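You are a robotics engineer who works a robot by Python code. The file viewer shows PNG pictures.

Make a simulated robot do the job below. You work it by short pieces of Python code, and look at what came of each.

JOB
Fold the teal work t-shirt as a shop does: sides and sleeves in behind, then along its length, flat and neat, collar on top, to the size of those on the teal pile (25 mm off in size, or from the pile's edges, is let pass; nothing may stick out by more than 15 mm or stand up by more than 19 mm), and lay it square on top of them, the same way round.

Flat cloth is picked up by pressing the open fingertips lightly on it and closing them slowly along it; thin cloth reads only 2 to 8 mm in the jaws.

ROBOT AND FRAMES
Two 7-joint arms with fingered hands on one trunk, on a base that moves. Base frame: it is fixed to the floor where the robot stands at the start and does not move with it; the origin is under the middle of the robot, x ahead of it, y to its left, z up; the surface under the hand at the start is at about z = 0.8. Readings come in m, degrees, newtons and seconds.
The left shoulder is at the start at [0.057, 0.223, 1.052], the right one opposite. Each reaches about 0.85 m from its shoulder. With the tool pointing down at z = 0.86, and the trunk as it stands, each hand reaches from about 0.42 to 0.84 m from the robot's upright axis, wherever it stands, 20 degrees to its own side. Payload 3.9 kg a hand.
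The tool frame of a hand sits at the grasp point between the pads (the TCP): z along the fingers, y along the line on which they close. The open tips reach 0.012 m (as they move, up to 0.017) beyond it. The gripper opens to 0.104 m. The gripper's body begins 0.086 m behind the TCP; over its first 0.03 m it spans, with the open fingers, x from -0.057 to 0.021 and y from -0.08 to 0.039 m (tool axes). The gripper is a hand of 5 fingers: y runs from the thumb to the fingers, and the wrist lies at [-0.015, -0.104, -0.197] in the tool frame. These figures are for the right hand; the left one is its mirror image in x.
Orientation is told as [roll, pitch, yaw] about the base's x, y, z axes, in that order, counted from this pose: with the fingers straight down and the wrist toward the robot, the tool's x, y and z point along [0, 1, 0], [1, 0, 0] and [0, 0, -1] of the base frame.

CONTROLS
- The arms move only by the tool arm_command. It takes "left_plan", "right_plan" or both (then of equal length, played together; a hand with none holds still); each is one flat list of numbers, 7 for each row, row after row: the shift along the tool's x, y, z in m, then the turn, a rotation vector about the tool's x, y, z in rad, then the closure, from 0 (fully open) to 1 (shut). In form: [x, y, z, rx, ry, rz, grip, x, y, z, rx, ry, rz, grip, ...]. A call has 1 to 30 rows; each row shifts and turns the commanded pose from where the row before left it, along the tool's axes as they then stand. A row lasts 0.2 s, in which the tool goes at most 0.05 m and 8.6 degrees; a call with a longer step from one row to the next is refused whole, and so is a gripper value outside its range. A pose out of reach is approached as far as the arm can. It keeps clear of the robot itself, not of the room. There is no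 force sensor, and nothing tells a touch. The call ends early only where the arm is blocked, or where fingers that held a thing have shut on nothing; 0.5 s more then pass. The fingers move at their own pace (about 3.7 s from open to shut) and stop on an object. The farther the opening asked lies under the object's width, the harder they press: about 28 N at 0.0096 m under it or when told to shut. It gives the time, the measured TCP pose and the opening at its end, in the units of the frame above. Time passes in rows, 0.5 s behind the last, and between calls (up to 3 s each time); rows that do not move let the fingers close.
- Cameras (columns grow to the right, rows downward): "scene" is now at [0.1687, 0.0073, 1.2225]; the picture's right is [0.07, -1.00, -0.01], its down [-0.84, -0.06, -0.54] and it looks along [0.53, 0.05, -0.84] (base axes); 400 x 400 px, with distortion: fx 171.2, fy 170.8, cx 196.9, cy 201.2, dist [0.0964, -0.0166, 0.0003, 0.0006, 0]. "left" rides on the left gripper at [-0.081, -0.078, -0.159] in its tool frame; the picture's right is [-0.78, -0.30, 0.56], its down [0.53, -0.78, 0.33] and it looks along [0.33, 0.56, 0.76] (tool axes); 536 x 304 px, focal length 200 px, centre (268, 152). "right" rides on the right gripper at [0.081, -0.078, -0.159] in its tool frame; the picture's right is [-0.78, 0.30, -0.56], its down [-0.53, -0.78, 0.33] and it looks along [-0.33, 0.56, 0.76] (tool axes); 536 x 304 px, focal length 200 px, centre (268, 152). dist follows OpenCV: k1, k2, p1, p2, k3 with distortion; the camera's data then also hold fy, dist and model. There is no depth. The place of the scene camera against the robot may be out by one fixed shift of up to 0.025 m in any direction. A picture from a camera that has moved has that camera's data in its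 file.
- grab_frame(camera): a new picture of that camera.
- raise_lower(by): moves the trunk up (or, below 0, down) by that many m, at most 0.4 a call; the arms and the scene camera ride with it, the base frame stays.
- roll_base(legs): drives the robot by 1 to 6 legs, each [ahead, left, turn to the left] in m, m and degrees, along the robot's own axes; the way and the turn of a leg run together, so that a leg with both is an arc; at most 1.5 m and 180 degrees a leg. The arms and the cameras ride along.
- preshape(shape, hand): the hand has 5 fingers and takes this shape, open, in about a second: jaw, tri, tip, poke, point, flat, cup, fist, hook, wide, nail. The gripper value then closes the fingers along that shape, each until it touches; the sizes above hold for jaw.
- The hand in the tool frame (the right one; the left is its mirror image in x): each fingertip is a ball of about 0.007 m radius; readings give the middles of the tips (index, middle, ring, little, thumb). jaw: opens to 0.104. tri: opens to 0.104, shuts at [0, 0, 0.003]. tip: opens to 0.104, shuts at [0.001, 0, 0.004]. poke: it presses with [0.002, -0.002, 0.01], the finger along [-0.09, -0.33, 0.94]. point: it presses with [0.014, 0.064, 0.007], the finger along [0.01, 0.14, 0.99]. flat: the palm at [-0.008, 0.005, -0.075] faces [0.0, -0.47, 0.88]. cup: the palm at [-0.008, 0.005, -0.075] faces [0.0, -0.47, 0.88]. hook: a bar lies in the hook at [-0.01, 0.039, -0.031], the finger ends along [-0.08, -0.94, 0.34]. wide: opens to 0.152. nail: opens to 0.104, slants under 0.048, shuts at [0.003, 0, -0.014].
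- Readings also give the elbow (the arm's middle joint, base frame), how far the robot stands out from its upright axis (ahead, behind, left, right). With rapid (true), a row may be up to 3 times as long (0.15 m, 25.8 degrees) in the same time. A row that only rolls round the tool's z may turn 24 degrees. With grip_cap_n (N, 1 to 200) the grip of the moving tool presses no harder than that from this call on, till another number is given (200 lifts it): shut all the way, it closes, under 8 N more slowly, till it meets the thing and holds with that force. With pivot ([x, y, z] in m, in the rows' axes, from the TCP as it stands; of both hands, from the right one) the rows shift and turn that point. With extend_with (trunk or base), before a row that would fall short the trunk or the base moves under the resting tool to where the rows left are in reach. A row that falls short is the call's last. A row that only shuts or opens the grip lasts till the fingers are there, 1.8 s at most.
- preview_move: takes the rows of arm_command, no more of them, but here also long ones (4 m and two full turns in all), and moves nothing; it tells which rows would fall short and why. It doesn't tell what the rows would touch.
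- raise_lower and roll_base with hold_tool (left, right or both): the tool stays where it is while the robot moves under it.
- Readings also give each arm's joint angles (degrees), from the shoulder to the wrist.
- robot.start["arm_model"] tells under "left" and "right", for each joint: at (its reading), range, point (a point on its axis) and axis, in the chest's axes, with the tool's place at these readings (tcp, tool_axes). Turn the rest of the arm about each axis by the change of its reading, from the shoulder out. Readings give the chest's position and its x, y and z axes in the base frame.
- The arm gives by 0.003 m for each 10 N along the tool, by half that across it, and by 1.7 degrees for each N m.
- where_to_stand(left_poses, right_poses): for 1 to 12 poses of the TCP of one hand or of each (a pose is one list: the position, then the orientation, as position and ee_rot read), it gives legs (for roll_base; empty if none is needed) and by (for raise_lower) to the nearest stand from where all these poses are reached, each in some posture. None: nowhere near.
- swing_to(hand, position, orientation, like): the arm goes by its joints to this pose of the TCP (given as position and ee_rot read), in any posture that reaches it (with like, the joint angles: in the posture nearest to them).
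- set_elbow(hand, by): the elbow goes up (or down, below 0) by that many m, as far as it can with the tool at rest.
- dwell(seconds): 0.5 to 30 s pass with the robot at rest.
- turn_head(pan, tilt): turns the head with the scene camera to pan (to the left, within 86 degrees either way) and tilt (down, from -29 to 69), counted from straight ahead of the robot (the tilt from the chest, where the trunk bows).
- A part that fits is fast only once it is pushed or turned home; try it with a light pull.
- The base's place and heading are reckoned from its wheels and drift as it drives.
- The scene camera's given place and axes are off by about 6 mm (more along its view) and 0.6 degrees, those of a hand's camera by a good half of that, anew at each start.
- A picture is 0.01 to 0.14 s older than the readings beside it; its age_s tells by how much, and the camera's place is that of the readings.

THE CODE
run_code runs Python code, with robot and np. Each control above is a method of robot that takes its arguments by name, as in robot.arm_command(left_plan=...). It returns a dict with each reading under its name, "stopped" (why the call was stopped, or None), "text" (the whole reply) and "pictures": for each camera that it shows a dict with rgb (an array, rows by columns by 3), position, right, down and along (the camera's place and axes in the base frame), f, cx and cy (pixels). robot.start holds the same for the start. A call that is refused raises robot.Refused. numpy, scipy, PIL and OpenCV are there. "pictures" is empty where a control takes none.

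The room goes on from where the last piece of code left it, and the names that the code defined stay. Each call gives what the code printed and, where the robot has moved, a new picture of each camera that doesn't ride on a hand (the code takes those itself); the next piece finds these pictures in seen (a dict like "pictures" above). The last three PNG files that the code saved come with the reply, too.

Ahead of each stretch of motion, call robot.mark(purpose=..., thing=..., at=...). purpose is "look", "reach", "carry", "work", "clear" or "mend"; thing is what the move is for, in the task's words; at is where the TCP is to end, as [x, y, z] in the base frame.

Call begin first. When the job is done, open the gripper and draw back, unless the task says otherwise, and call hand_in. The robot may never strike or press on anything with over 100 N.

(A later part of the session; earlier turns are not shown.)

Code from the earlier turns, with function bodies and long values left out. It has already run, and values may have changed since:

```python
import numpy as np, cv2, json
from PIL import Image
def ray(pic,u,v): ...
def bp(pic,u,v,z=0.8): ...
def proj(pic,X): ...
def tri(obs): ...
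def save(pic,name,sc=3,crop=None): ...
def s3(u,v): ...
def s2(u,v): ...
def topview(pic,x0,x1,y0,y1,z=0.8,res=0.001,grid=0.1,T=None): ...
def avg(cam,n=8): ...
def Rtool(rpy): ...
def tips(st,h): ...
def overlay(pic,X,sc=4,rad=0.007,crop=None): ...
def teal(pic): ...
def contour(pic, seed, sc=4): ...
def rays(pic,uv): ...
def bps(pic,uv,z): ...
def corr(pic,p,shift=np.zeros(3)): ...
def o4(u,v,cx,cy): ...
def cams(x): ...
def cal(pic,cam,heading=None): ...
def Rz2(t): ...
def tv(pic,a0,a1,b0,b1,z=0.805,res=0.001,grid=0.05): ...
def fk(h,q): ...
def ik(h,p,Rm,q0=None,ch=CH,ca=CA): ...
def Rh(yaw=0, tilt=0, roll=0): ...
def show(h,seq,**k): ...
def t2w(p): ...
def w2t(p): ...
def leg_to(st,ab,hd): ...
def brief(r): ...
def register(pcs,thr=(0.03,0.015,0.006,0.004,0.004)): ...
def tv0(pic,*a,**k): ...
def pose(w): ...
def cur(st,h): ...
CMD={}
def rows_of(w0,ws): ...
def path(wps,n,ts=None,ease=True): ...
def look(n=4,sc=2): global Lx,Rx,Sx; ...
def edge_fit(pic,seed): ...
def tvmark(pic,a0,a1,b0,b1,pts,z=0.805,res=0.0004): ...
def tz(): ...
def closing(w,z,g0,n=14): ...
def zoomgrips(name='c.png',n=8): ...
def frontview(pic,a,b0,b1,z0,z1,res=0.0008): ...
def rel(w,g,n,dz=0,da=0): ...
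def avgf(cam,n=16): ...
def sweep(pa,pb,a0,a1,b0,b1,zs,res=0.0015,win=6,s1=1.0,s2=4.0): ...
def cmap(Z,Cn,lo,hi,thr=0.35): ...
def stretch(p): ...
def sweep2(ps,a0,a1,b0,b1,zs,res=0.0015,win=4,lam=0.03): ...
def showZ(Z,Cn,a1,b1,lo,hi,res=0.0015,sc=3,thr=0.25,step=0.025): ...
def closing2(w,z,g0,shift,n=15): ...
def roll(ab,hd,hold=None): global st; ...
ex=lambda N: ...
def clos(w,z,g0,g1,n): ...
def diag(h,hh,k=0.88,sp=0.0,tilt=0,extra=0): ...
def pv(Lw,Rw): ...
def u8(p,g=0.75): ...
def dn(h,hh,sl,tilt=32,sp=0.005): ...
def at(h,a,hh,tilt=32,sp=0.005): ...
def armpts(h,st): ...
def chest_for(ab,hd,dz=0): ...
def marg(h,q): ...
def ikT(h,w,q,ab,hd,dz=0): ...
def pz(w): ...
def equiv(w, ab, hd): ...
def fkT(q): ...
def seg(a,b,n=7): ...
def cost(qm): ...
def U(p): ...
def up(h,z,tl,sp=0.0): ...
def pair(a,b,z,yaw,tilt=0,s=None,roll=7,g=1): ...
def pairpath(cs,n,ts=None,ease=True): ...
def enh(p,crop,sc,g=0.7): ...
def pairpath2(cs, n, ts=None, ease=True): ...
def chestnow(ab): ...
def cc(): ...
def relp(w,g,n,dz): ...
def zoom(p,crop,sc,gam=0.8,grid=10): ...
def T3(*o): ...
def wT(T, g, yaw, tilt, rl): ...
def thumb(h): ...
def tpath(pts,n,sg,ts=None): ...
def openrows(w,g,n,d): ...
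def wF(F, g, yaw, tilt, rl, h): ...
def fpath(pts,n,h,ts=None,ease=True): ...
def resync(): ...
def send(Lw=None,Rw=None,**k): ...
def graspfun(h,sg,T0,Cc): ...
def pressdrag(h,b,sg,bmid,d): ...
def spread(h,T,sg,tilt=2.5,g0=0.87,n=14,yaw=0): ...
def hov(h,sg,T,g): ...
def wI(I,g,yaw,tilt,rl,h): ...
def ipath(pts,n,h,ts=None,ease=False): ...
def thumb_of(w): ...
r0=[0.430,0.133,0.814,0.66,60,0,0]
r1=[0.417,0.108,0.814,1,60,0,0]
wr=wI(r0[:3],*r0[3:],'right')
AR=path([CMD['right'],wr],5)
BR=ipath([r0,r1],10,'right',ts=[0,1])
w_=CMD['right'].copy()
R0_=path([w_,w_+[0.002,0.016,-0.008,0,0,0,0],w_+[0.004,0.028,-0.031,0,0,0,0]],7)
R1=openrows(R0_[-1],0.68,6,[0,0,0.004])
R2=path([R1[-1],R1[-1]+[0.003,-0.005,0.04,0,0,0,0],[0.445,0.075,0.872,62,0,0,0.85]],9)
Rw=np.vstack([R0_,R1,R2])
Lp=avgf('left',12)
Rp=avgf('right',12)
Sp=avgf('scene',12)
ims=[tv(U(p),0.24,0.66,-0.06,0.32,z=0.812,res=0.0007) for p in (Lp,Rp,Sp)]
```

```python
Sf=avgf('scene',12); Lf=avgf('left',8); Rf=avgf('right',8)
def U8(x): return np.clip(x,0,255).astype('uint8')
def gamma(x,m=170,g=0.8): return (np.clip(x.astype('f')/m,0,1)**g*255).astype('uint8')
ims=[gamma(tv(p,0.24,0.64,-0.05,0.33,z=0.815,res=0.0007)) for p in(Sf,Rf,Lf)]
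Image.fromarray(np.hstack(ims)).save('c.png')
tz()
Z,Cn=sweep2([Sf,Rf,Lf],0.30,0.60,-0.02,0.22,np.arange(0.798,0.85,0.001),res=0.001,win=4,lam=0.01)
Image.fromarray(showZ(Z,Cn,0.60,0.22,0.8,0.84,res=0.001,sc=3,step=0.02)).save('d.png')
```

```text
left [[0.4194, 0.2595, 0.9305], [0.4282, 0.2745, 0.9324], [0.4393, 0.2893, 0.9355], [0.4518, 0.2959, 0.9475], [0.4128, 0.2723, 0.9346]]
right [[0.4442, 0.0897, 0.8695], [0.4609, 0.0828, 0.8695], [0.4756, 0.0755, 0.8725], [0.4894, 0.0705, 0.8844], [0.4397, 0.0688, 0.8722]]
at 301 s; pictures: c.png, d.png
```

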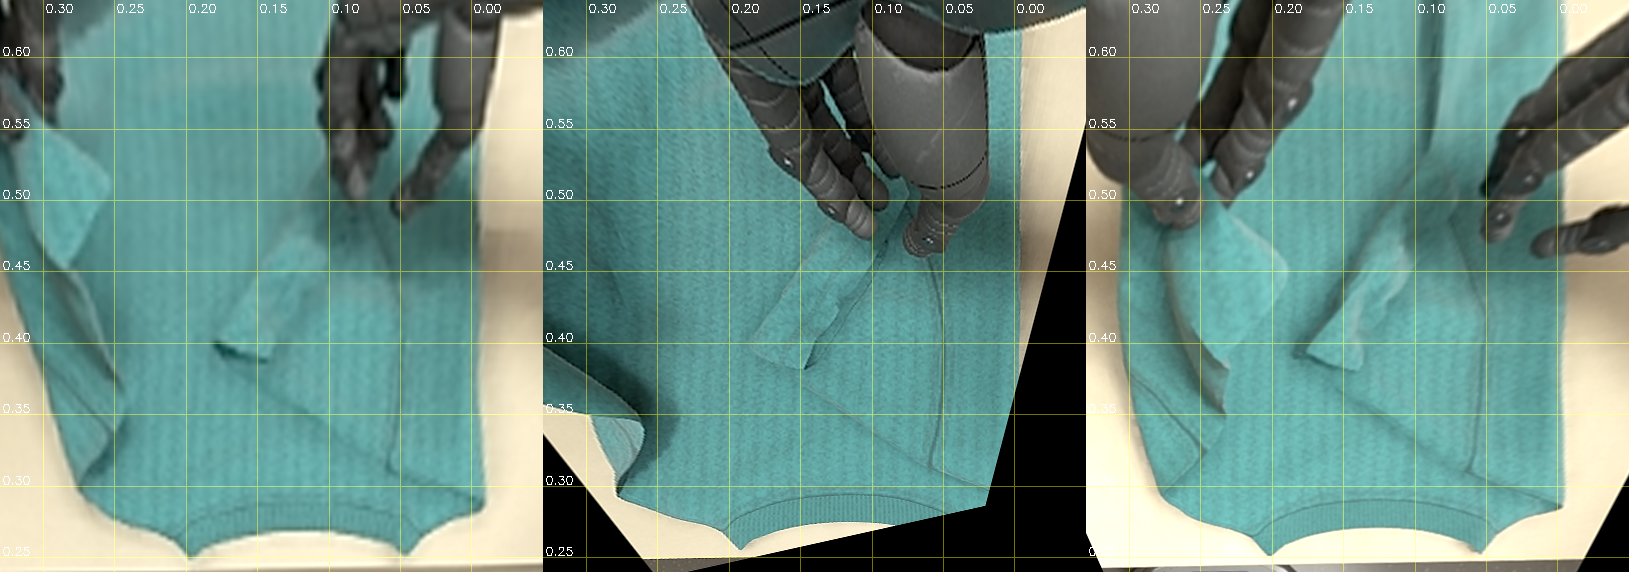

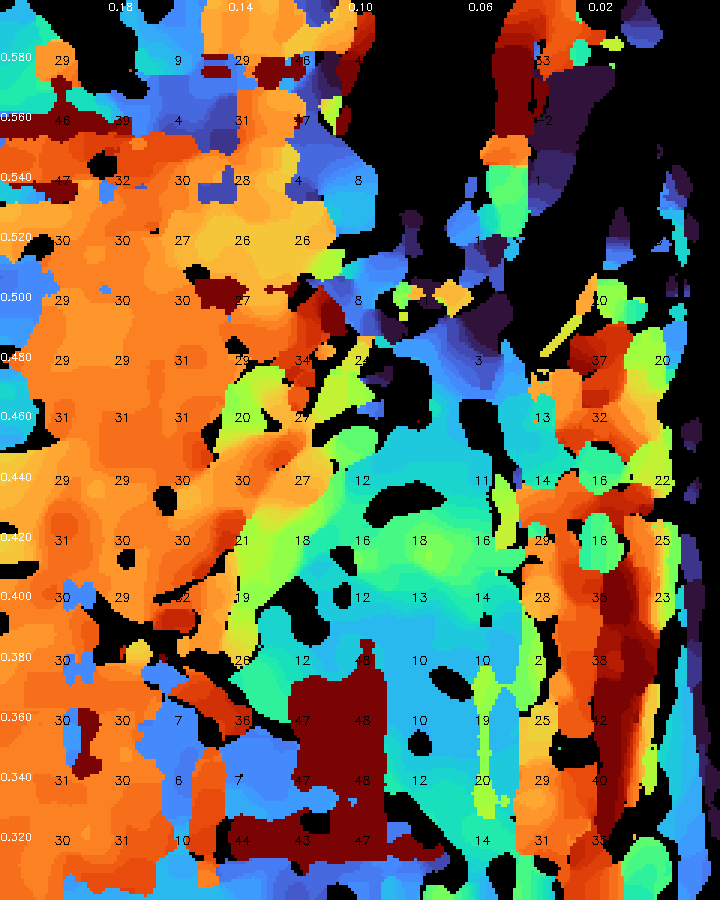

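```python
yw=58; d=np.array([np.cos(np.radians(yw)),np.sin(np.radians(yw))]); x_=np.array([-d[1],d[0]])
T=np.r_[np.array([0.428,0.120])-0.043*d+0.011*x_,0.8115]; print(T)
Rw=spread('right',T,+1,tilt=2.5,g0=0.87,n=14,yaw=yw)
print(pv(None,Rw))
robot.mark(purpose='mend',thing='folded-back cuff of the right sleeve of the teal t-shirt',at=t2w(Rw[-1][:3]).tolist())
send(None,Rw); tz(); look()
```

```text
[0.39588494 0.08936304 0.8115    ]
every row is in reach
t 305.6 stopped None base [-0.0473, 0.1533, -15.8] chest [-0.0279, 0.1482, 1.0612]
  left [0.4168 0.2731 0.9352] [0.0, 0.1, np.float64(-52.7)] gap 0.0 q [91.9, 48.4, -65.8, 106.9, 87.9, -72.5, 4.2]
  right [0.427  0.1399 0.8173] [2.9, -2.7, np.float64(58.2)] gap 0.0981 q [78.8, 30.2, -71.2, 99.7, 70.9, -60.9, 8.8]
left [[0.4192, 0.2597, 0.9305], [0.4281, 0.2747, 0.9324], [0.4392, 0.2895, 0.9355], [0.4517, 0.296, 0.9475], [0.4127, 0.2724, 0.9346]]
right [[0.4511, 0.1911, 0.8165], [0.4666, 0.183, 0.8155], [0.4821, 0.1767, 0.8189], [0.4936, 0.1642, 0.837], [0.3953, 0.0886, 0.8134]]
at 306 s; pictures: scene, a.png, b.png
```

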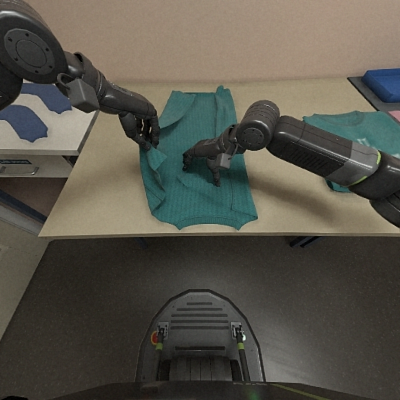

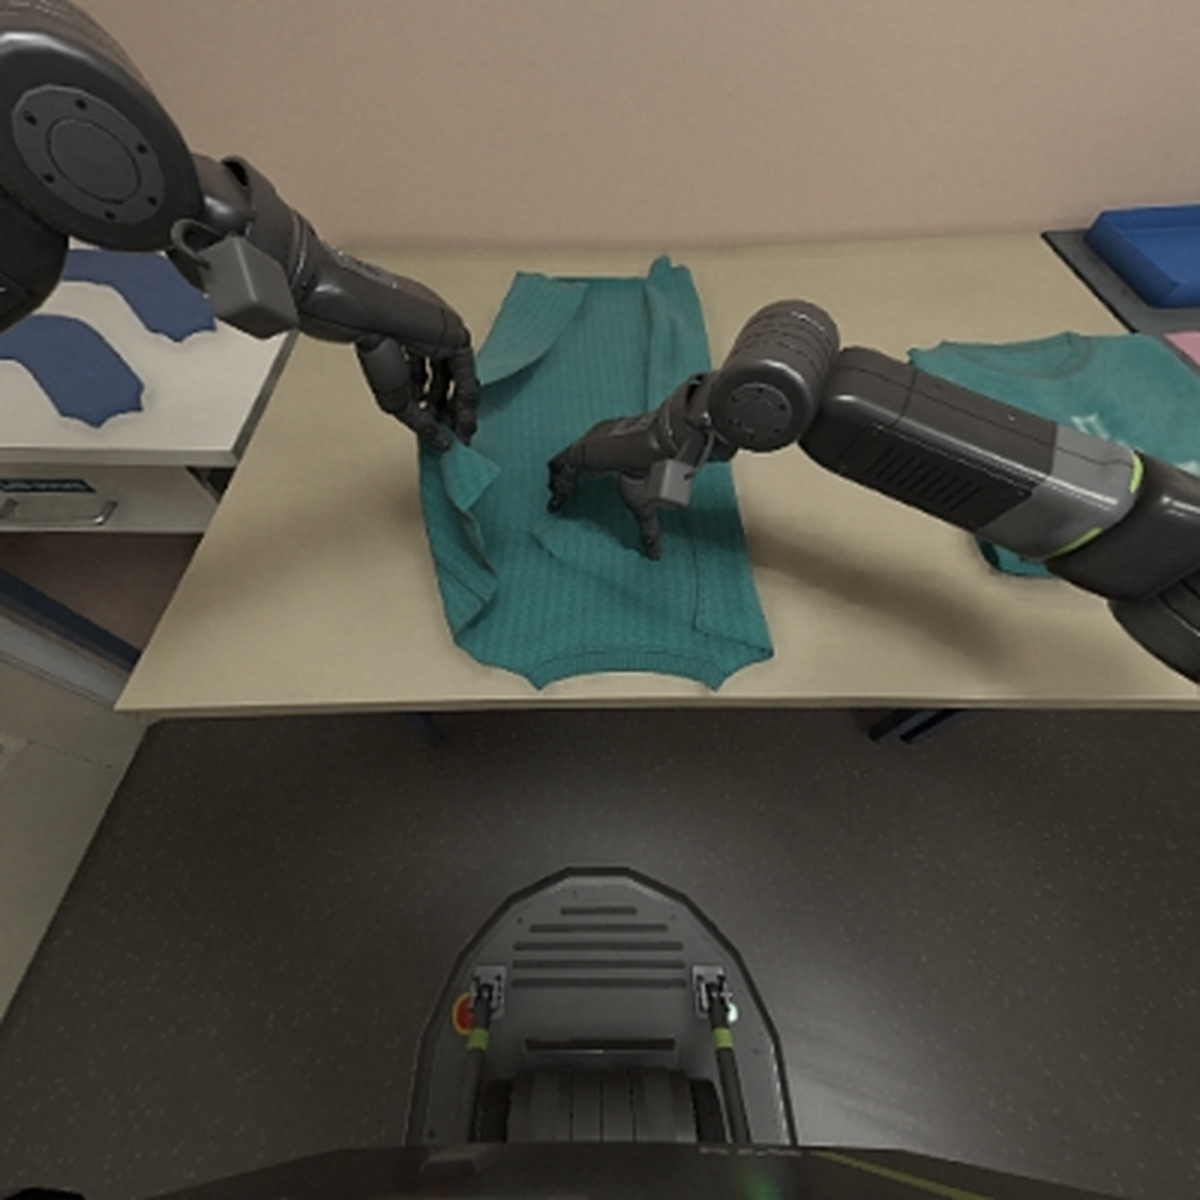

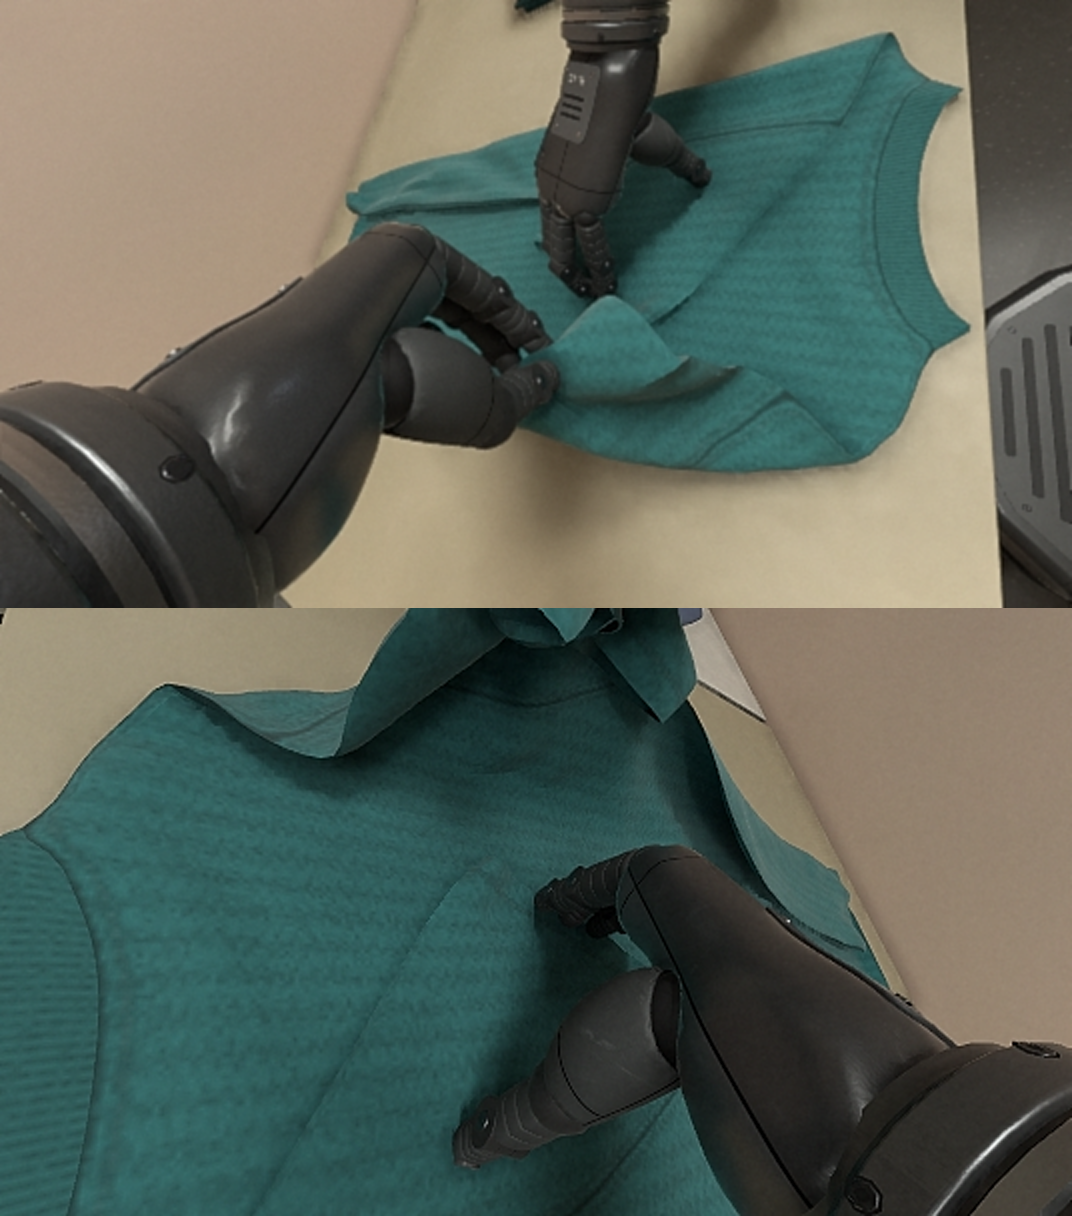

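```python
Sf=avgf('scene',12); Lf=avgf('left',8); Rf=avgf('right',8)
A=zoom(Lf,(230,70,370,180),6,gam=0.7); B=zoom(Rf,(220,100,360,210),6,gam=0.55)
Image.fromarray(np.hstack([A,B])).save('c.png')
Image.fromarray(zoom(Sf,(160,125,260,215),10,gam=0.6)).save('d.png')
```

```text
at 306 s; pictures: c.png, d.png
```

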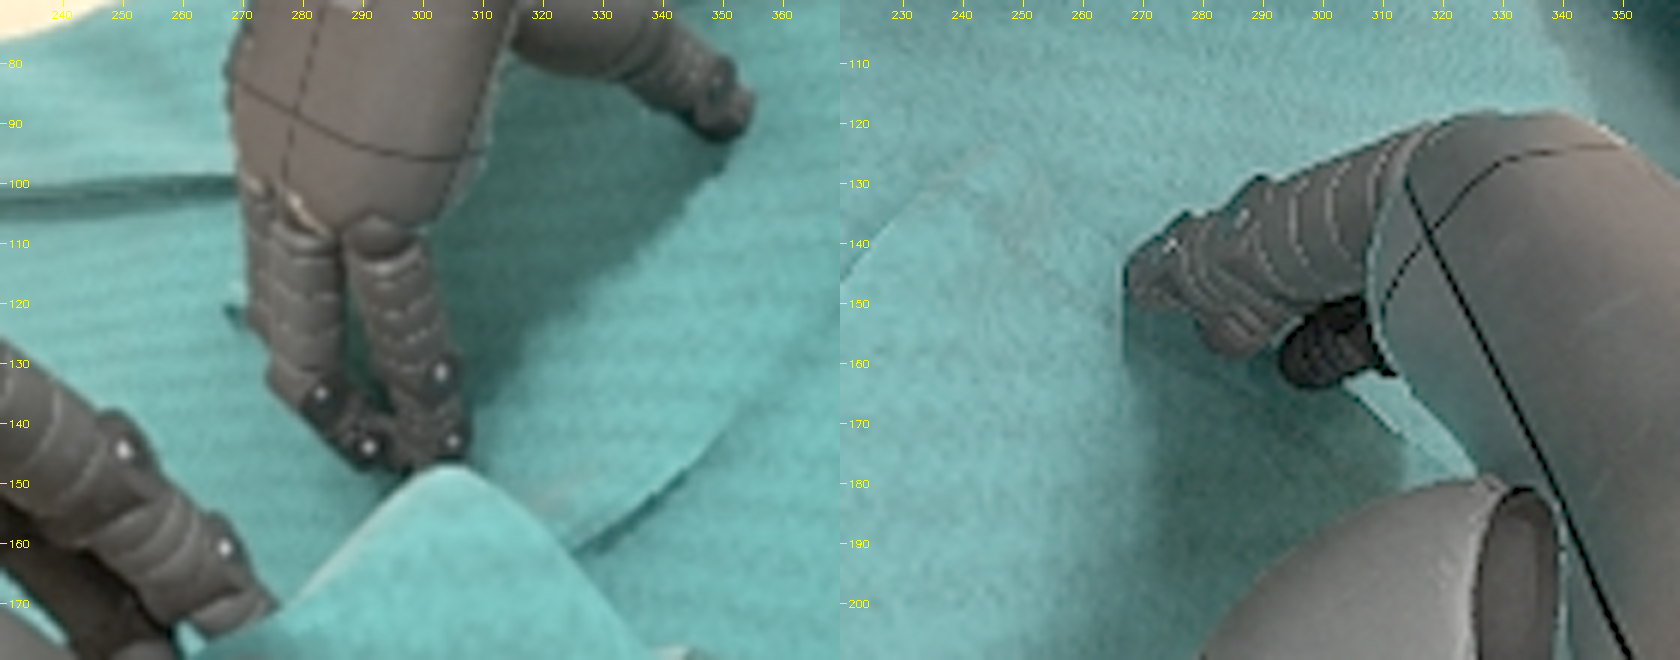

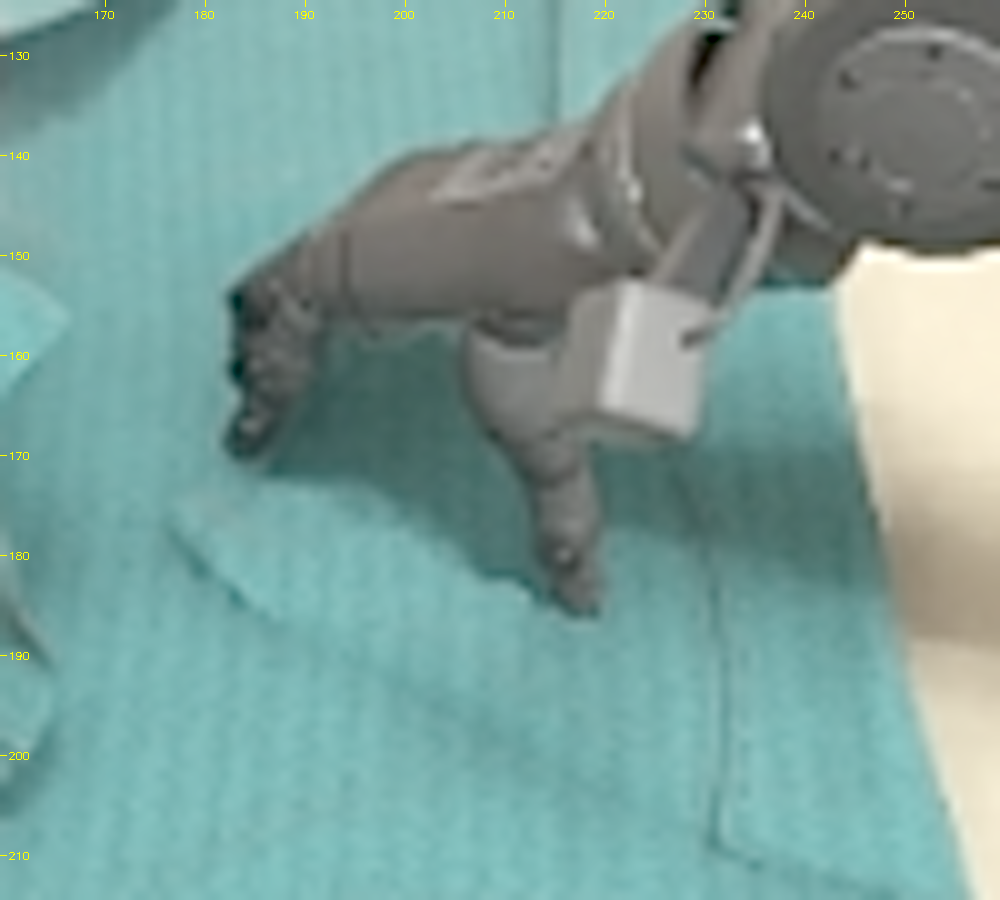

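```python
c=CMD['right'].copy()
Rw=path([c,c+[0,0,0.03,0,0,0,0],[0.42,0.03,0.88,35,-8,3,0.3],[0.41,-0.06,0.885,15,-15,5,0.6]],9)
print(pv(None,Rw))
robot.mark(purpose='clear',thing='right sleeve of the teal t-shirt',at=t2w(Rw[-1][:3]).tolist())
send(None,Rw); look()
Sf=avgf('scene',12); Lf=avgf('left',8); Rf=avgf('right',8)
ims=[gamma(tv(p,0.24,0.64,-0.05,0.35,z=0.81,res=0.0007)) for p in(Sf,Rf,Lf)]
Image.fromarray(np.hstack(ims)).save('c.png')
```

```text
every row is in reach
Traceback (most recent call last):
  File "code132", line 5, in <module>
    send(None,Rw); look()
    ~~~~^^^^^^^^^
  File "code107", line 7, in send
    r=_send0(Lw,Rw,**k)
  File "code11", line 26, in send
    r=robot.arm_command(**a,**k); st=r
Refused: row 4 steps farther than a row can; nothing moved
at 306 s; pictures: scene
```

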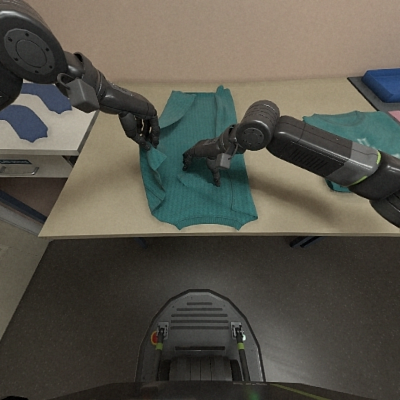

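```python
print(CMD)
c=CMD['right'].copy()
Rw=path([c,c+[0,0,0.03,0,0,0,0],[0.42,0.03,0.88,35,-8,3,0.3],[0.41,-0.06,0.885,15,-15,5,0.6]],11)
def chk(h,W):
    r=np.array(rows_of(CMD[h],W)).reshape(-1,7); return np.linalg.norm(r[:,:3],axis=1).max().round(4),np.degrees(np.linalg.norm(r[:,3:6],axis=1).max()).round(2)
print(chk('right',Rw))
send(None,Rw); look()
Sf=avgf('scene',12); Lf=avgf('left',8); Rf=avgf('right',8)
ims=[gamma(tv(p,0.24,0.64,-0.05,0.35,z=0.81,res=0.0007)) for p in(Sf,Rf,Lf)]
Image.fromarray(np.hstack(ims)).save('c.png')
```

```text
{'left': array([  0.418,   0.272,   0.935, -53.   ,   0.   ,   0.   ,   1.   ]), 'right': array([ 0.42770309,  0.14003581,  0.81661136, 58.        ,  2.5       ,
        3.        ,  0.        ])}
(np.float64(0.0355), np.float64(8.07))
t 308.4 stopped None base [-0.0473, 0.1534, -15.8] chest [-0.0279, 0.1475, 1.0602]
  left [0.417  0.2726 0.9351] [0.0, 0.2, np.float64(-52.7)] gap 0.0 q [92.1, 48.3, -65.7, 106.8, 88.0, -72.6, 4.2]
  right [ 0.409  -0.0602  0.8849] [5.0, 14.8, np.float64(14.9)] gap 0.038 q [88.8, 52.1, -67.6, 108.5, 77.0, -85.5, 41.7]
at 308 s; pictures: scene, a.png, b.png, c.png
```

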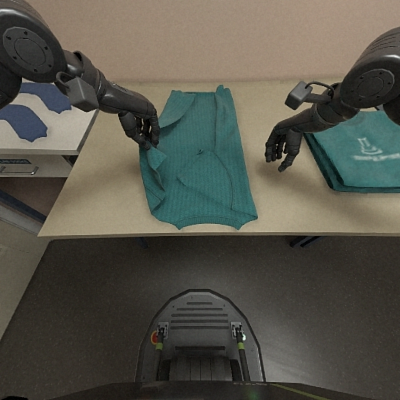

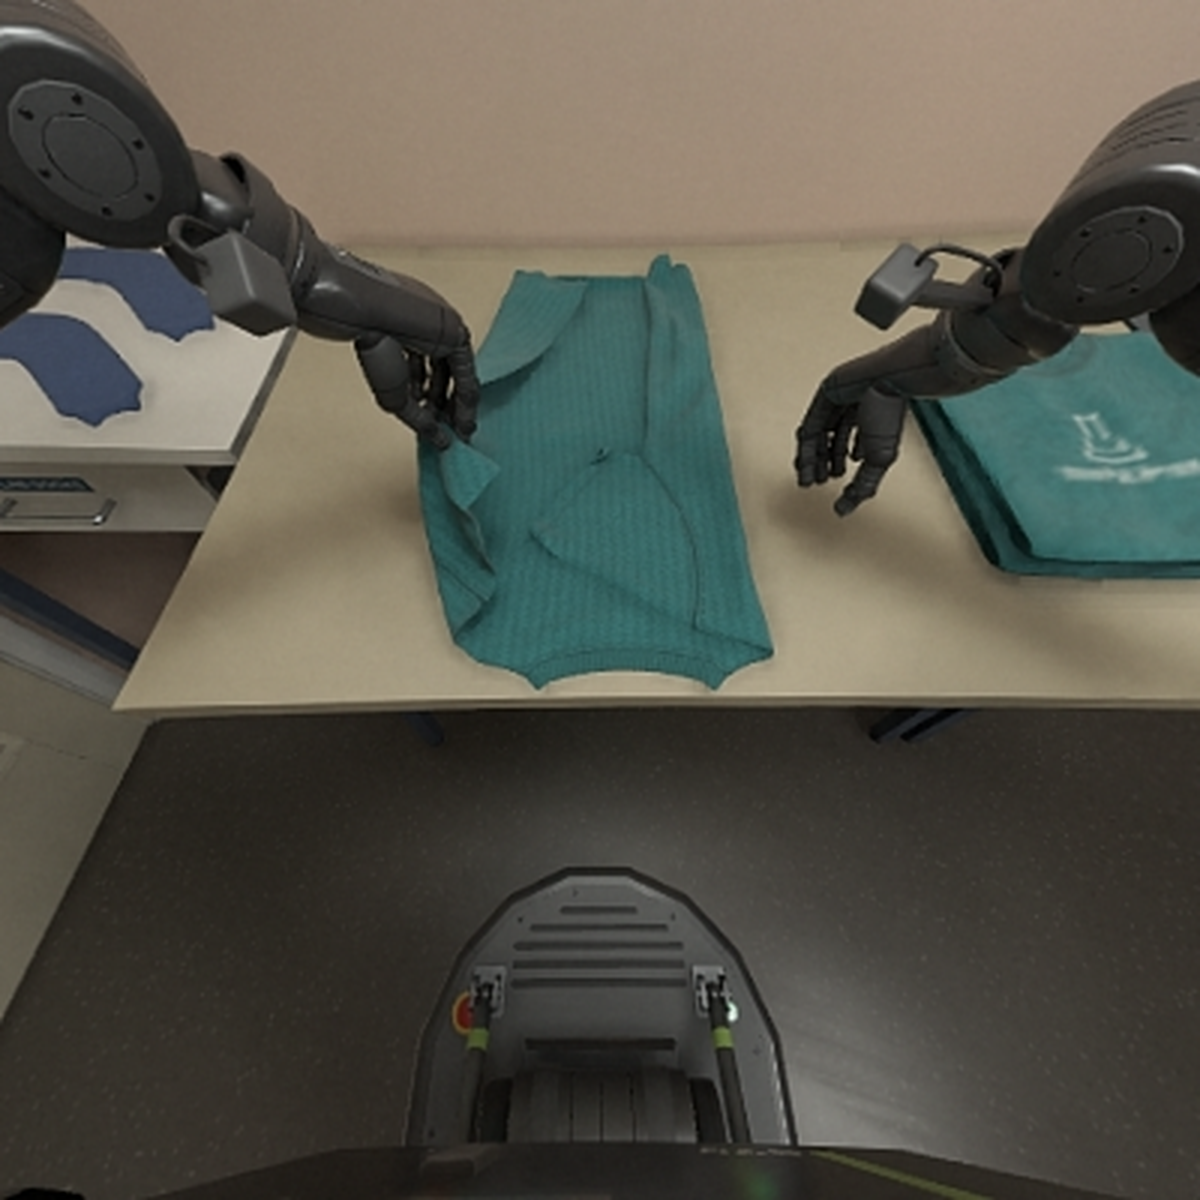

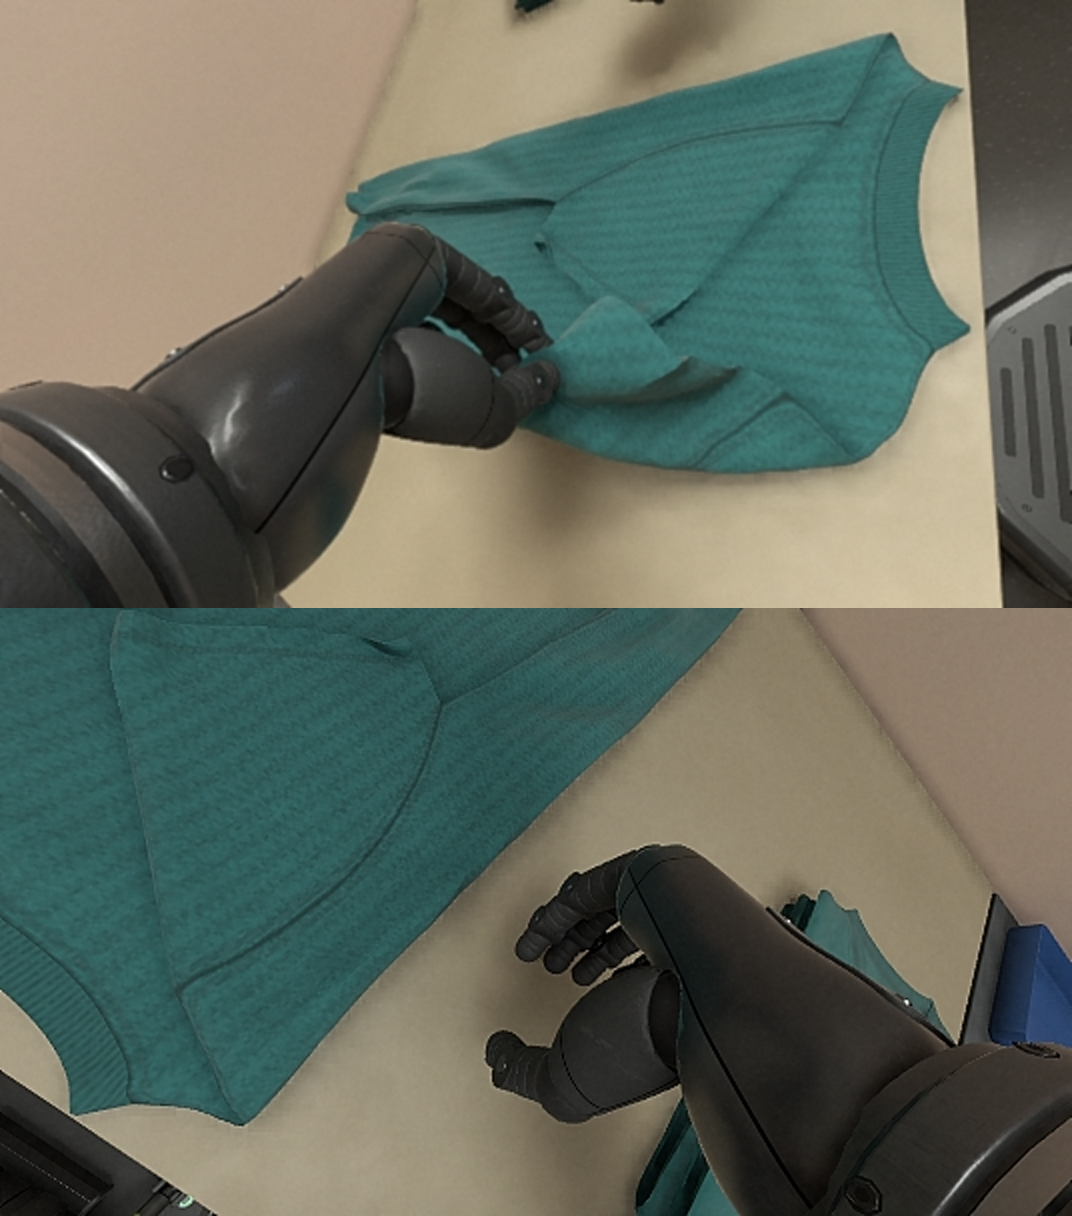

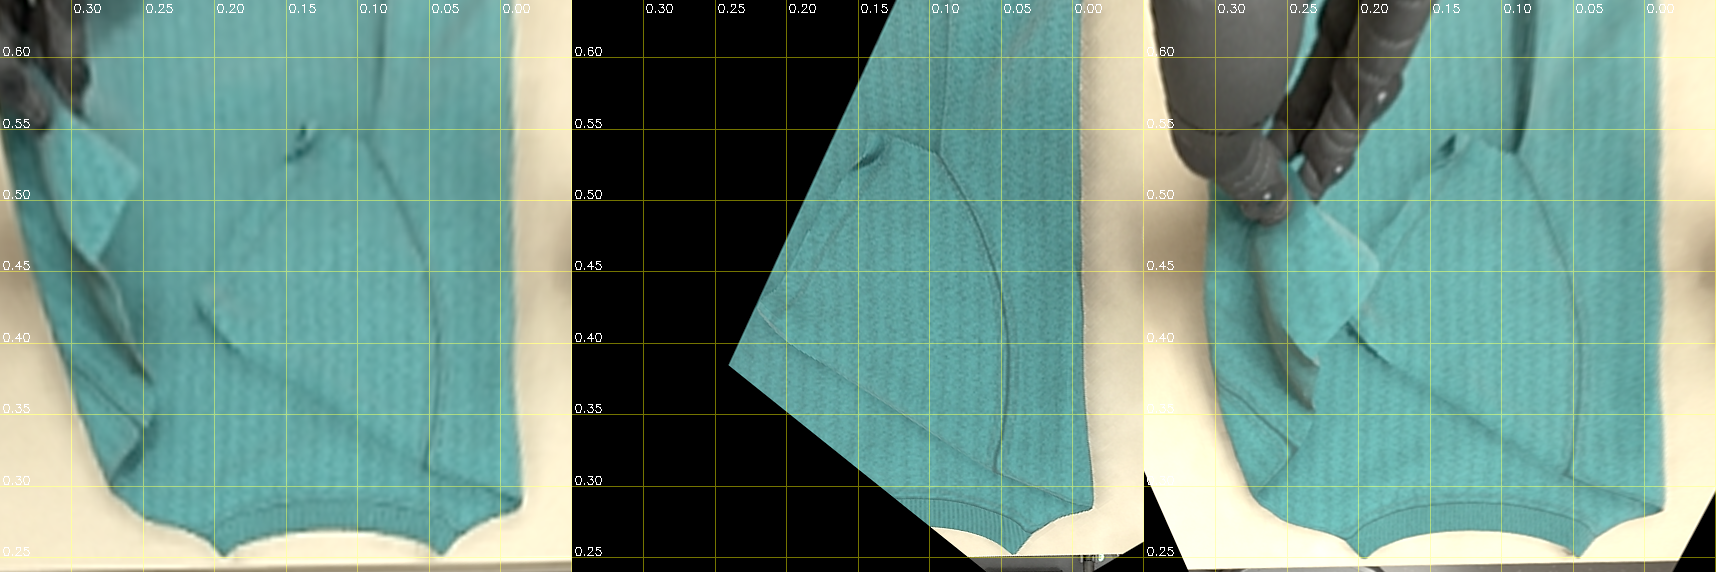

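```python
c=CMD['left'].copy()
Lw=path([c,[0.423,0.20,0.925,-54,-5,0,1],[0.432,0.13,0.878,-56,-12,0,1]],10)
print(chk('left',Lw),pv(Lw,None))
for tl in(-20,-30,-40): print(tl,pv(np.vstack([Lw,path([Lw[-1],[0.437,0.10,0.82,-56,tl,0,1]],6)]),None)[:300])
robot.mark(purpose='work',thing='left sleeve of the teal t-shirt, folded in across the back',at=t2w([0.437,0.10,0.82]).tolist())
send(Lw,None); look()
Sf=avgf('scene',12); Lf=avgf('left',8); Rf=avgf('right',8)
ims=[gamma(tv(p,0.24,0.64,-0.05,0.35,z=0.81,res=0.0007)) for p in(Sf,Rf,Lf)]
Image.fromarray(np.hstack(ims)).save('c.png')
```

```text
(np.float64(0.0198), np.float64(1.66)) every row is in reach
-20 every row is in reach
-30 every row is in reach
-40 every row is in reach
t 311.6 stopped None base [-0.0473, 0.1534, -15.8] chest [-0.0277, 0.1465, 1.06]
  left [0.4319 0.1309 0.8785] [0.2, 11.9, np.float64(-55.7)] gap 0.0 q [94.4, 20.4, -75.9, 89.7, 79.8, -77.6, 11.9]
  right [ 0.4091 -0.0609  0.8847] [5.0, 14.8, np.float64(15.0)] gap 0.0418 q [88.9, 52.1, -67.6, 108.6, 77.0, -85.6, 41.7]
at 312 s; pictures: scene, a.png, b.png, c.png
```

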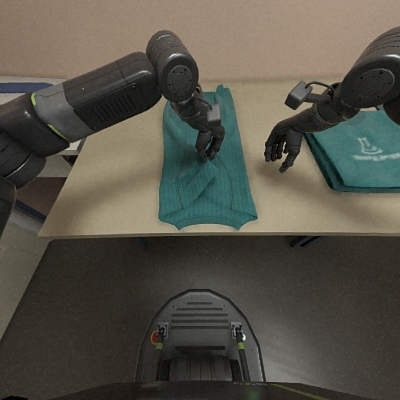

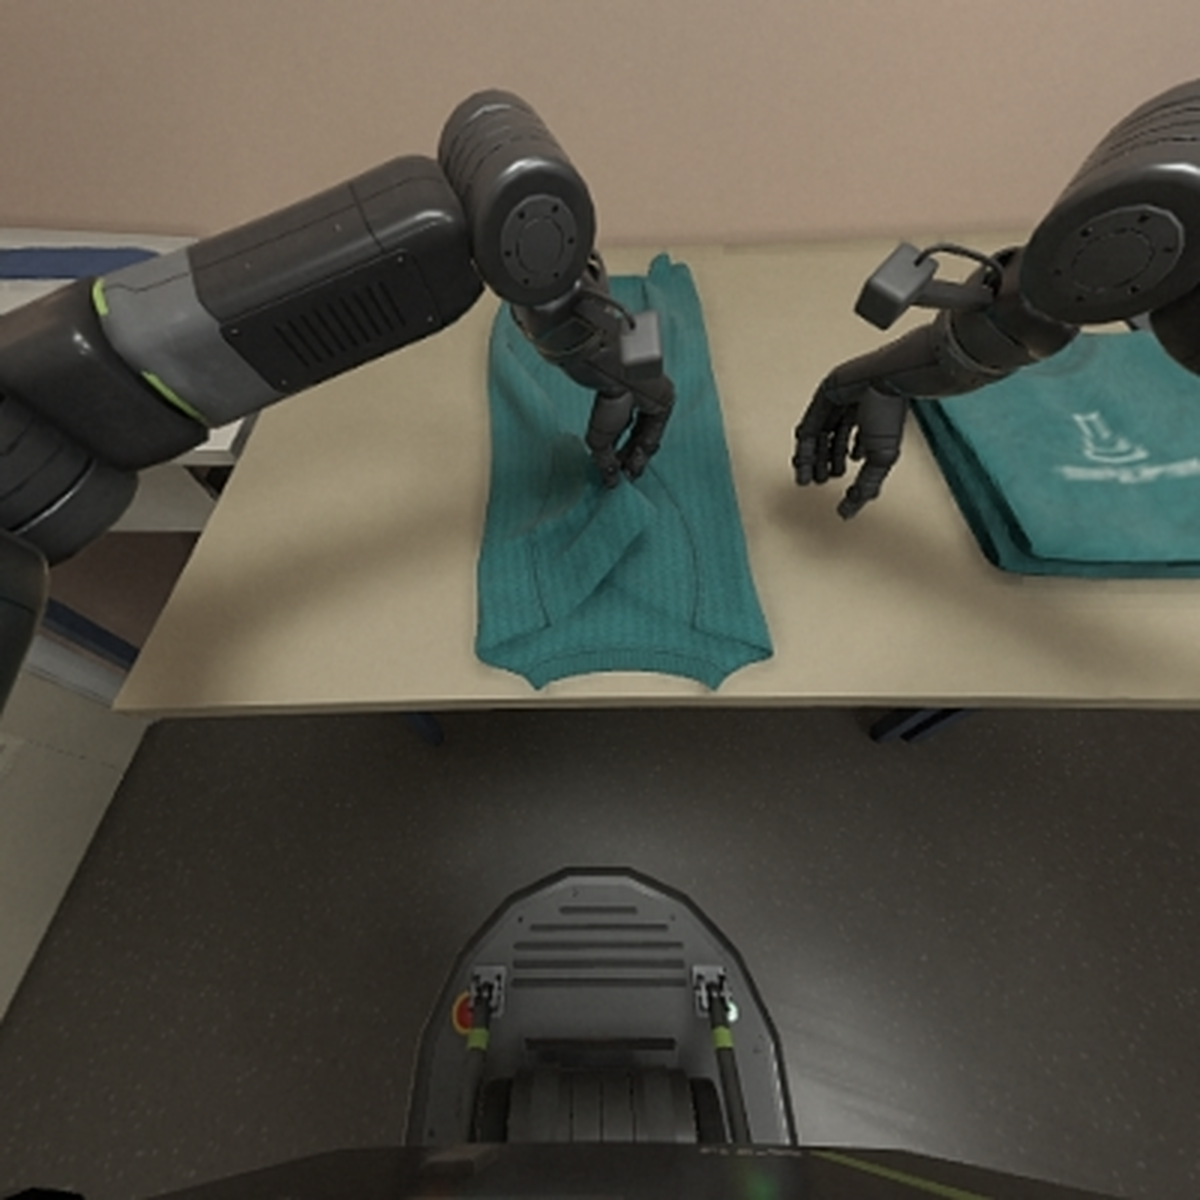

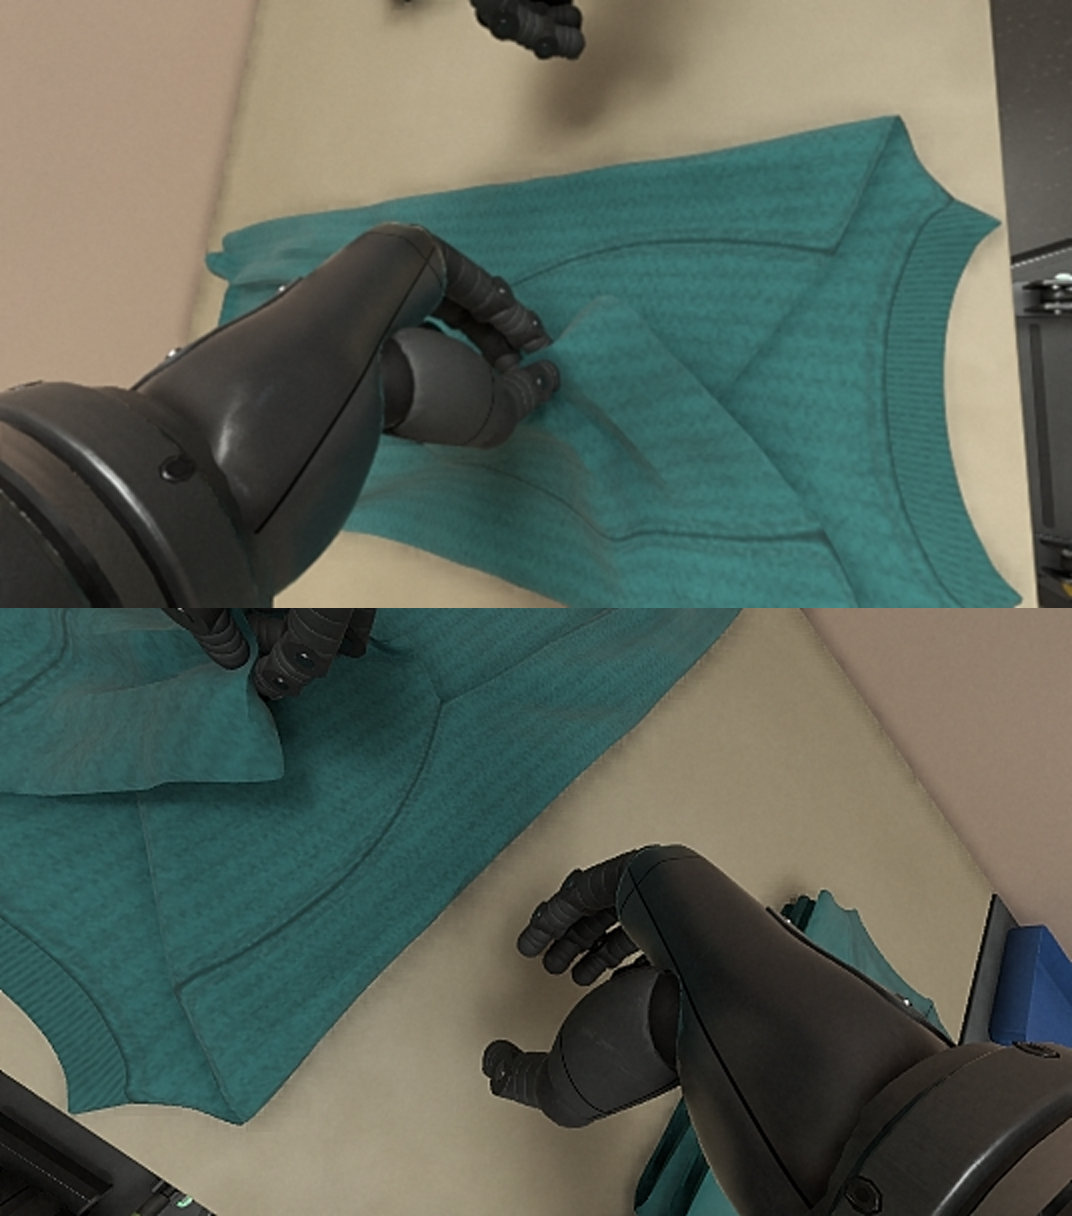

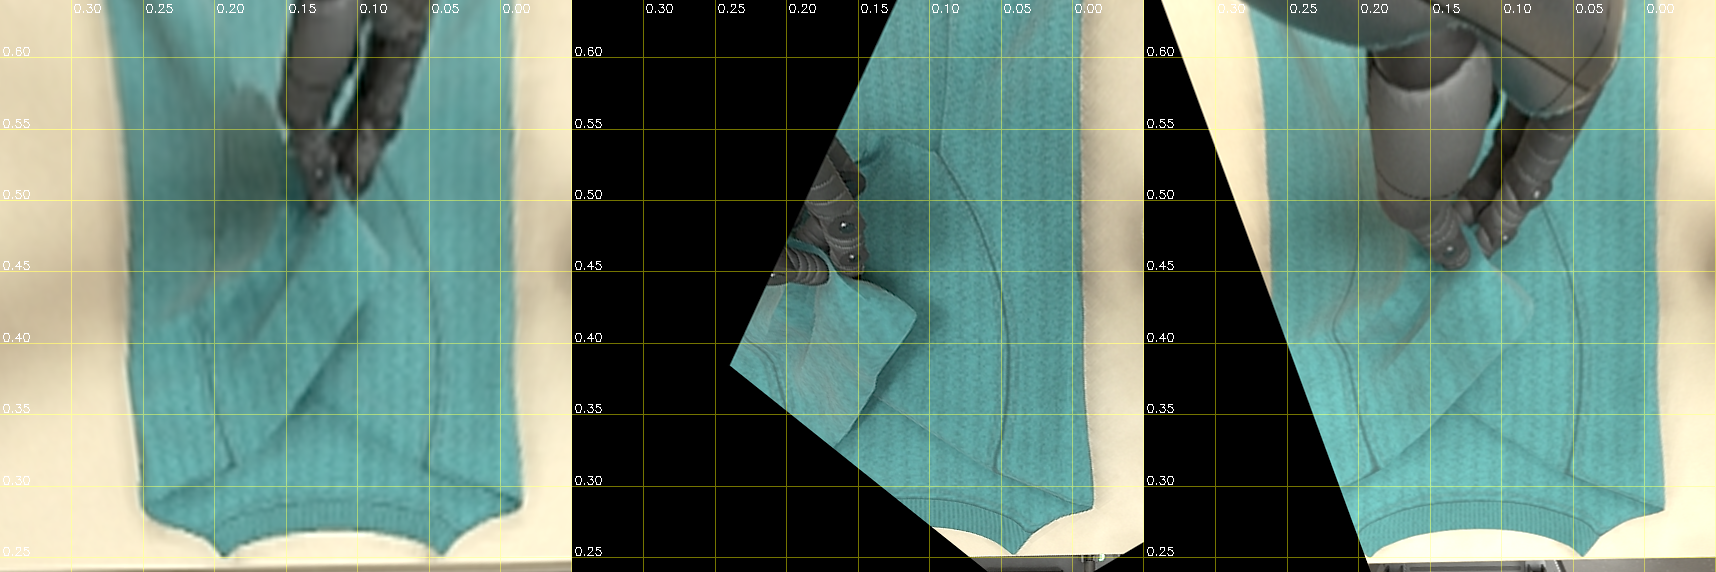

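```python
A=zoom(Lf,(250,130,430,290),5,gam=0.8); B=zoom(Rf,(0,0,200,120),5,gam=0.6)
H=max(A.shape[0],B.shape[0]); pad=lambda x:np.pad(x,((0,H-x.shape[0]),(0,0),(0,0)))
Image.fromarray(np.hstack([pad(A),pad(B)])).save('c.png')
Image.fromarray(zoom(Sf,(150,130,250,230),10,gam=0.7)).save('d.png')
```

```text
at 312 s; pictures: c.png, d.png
```

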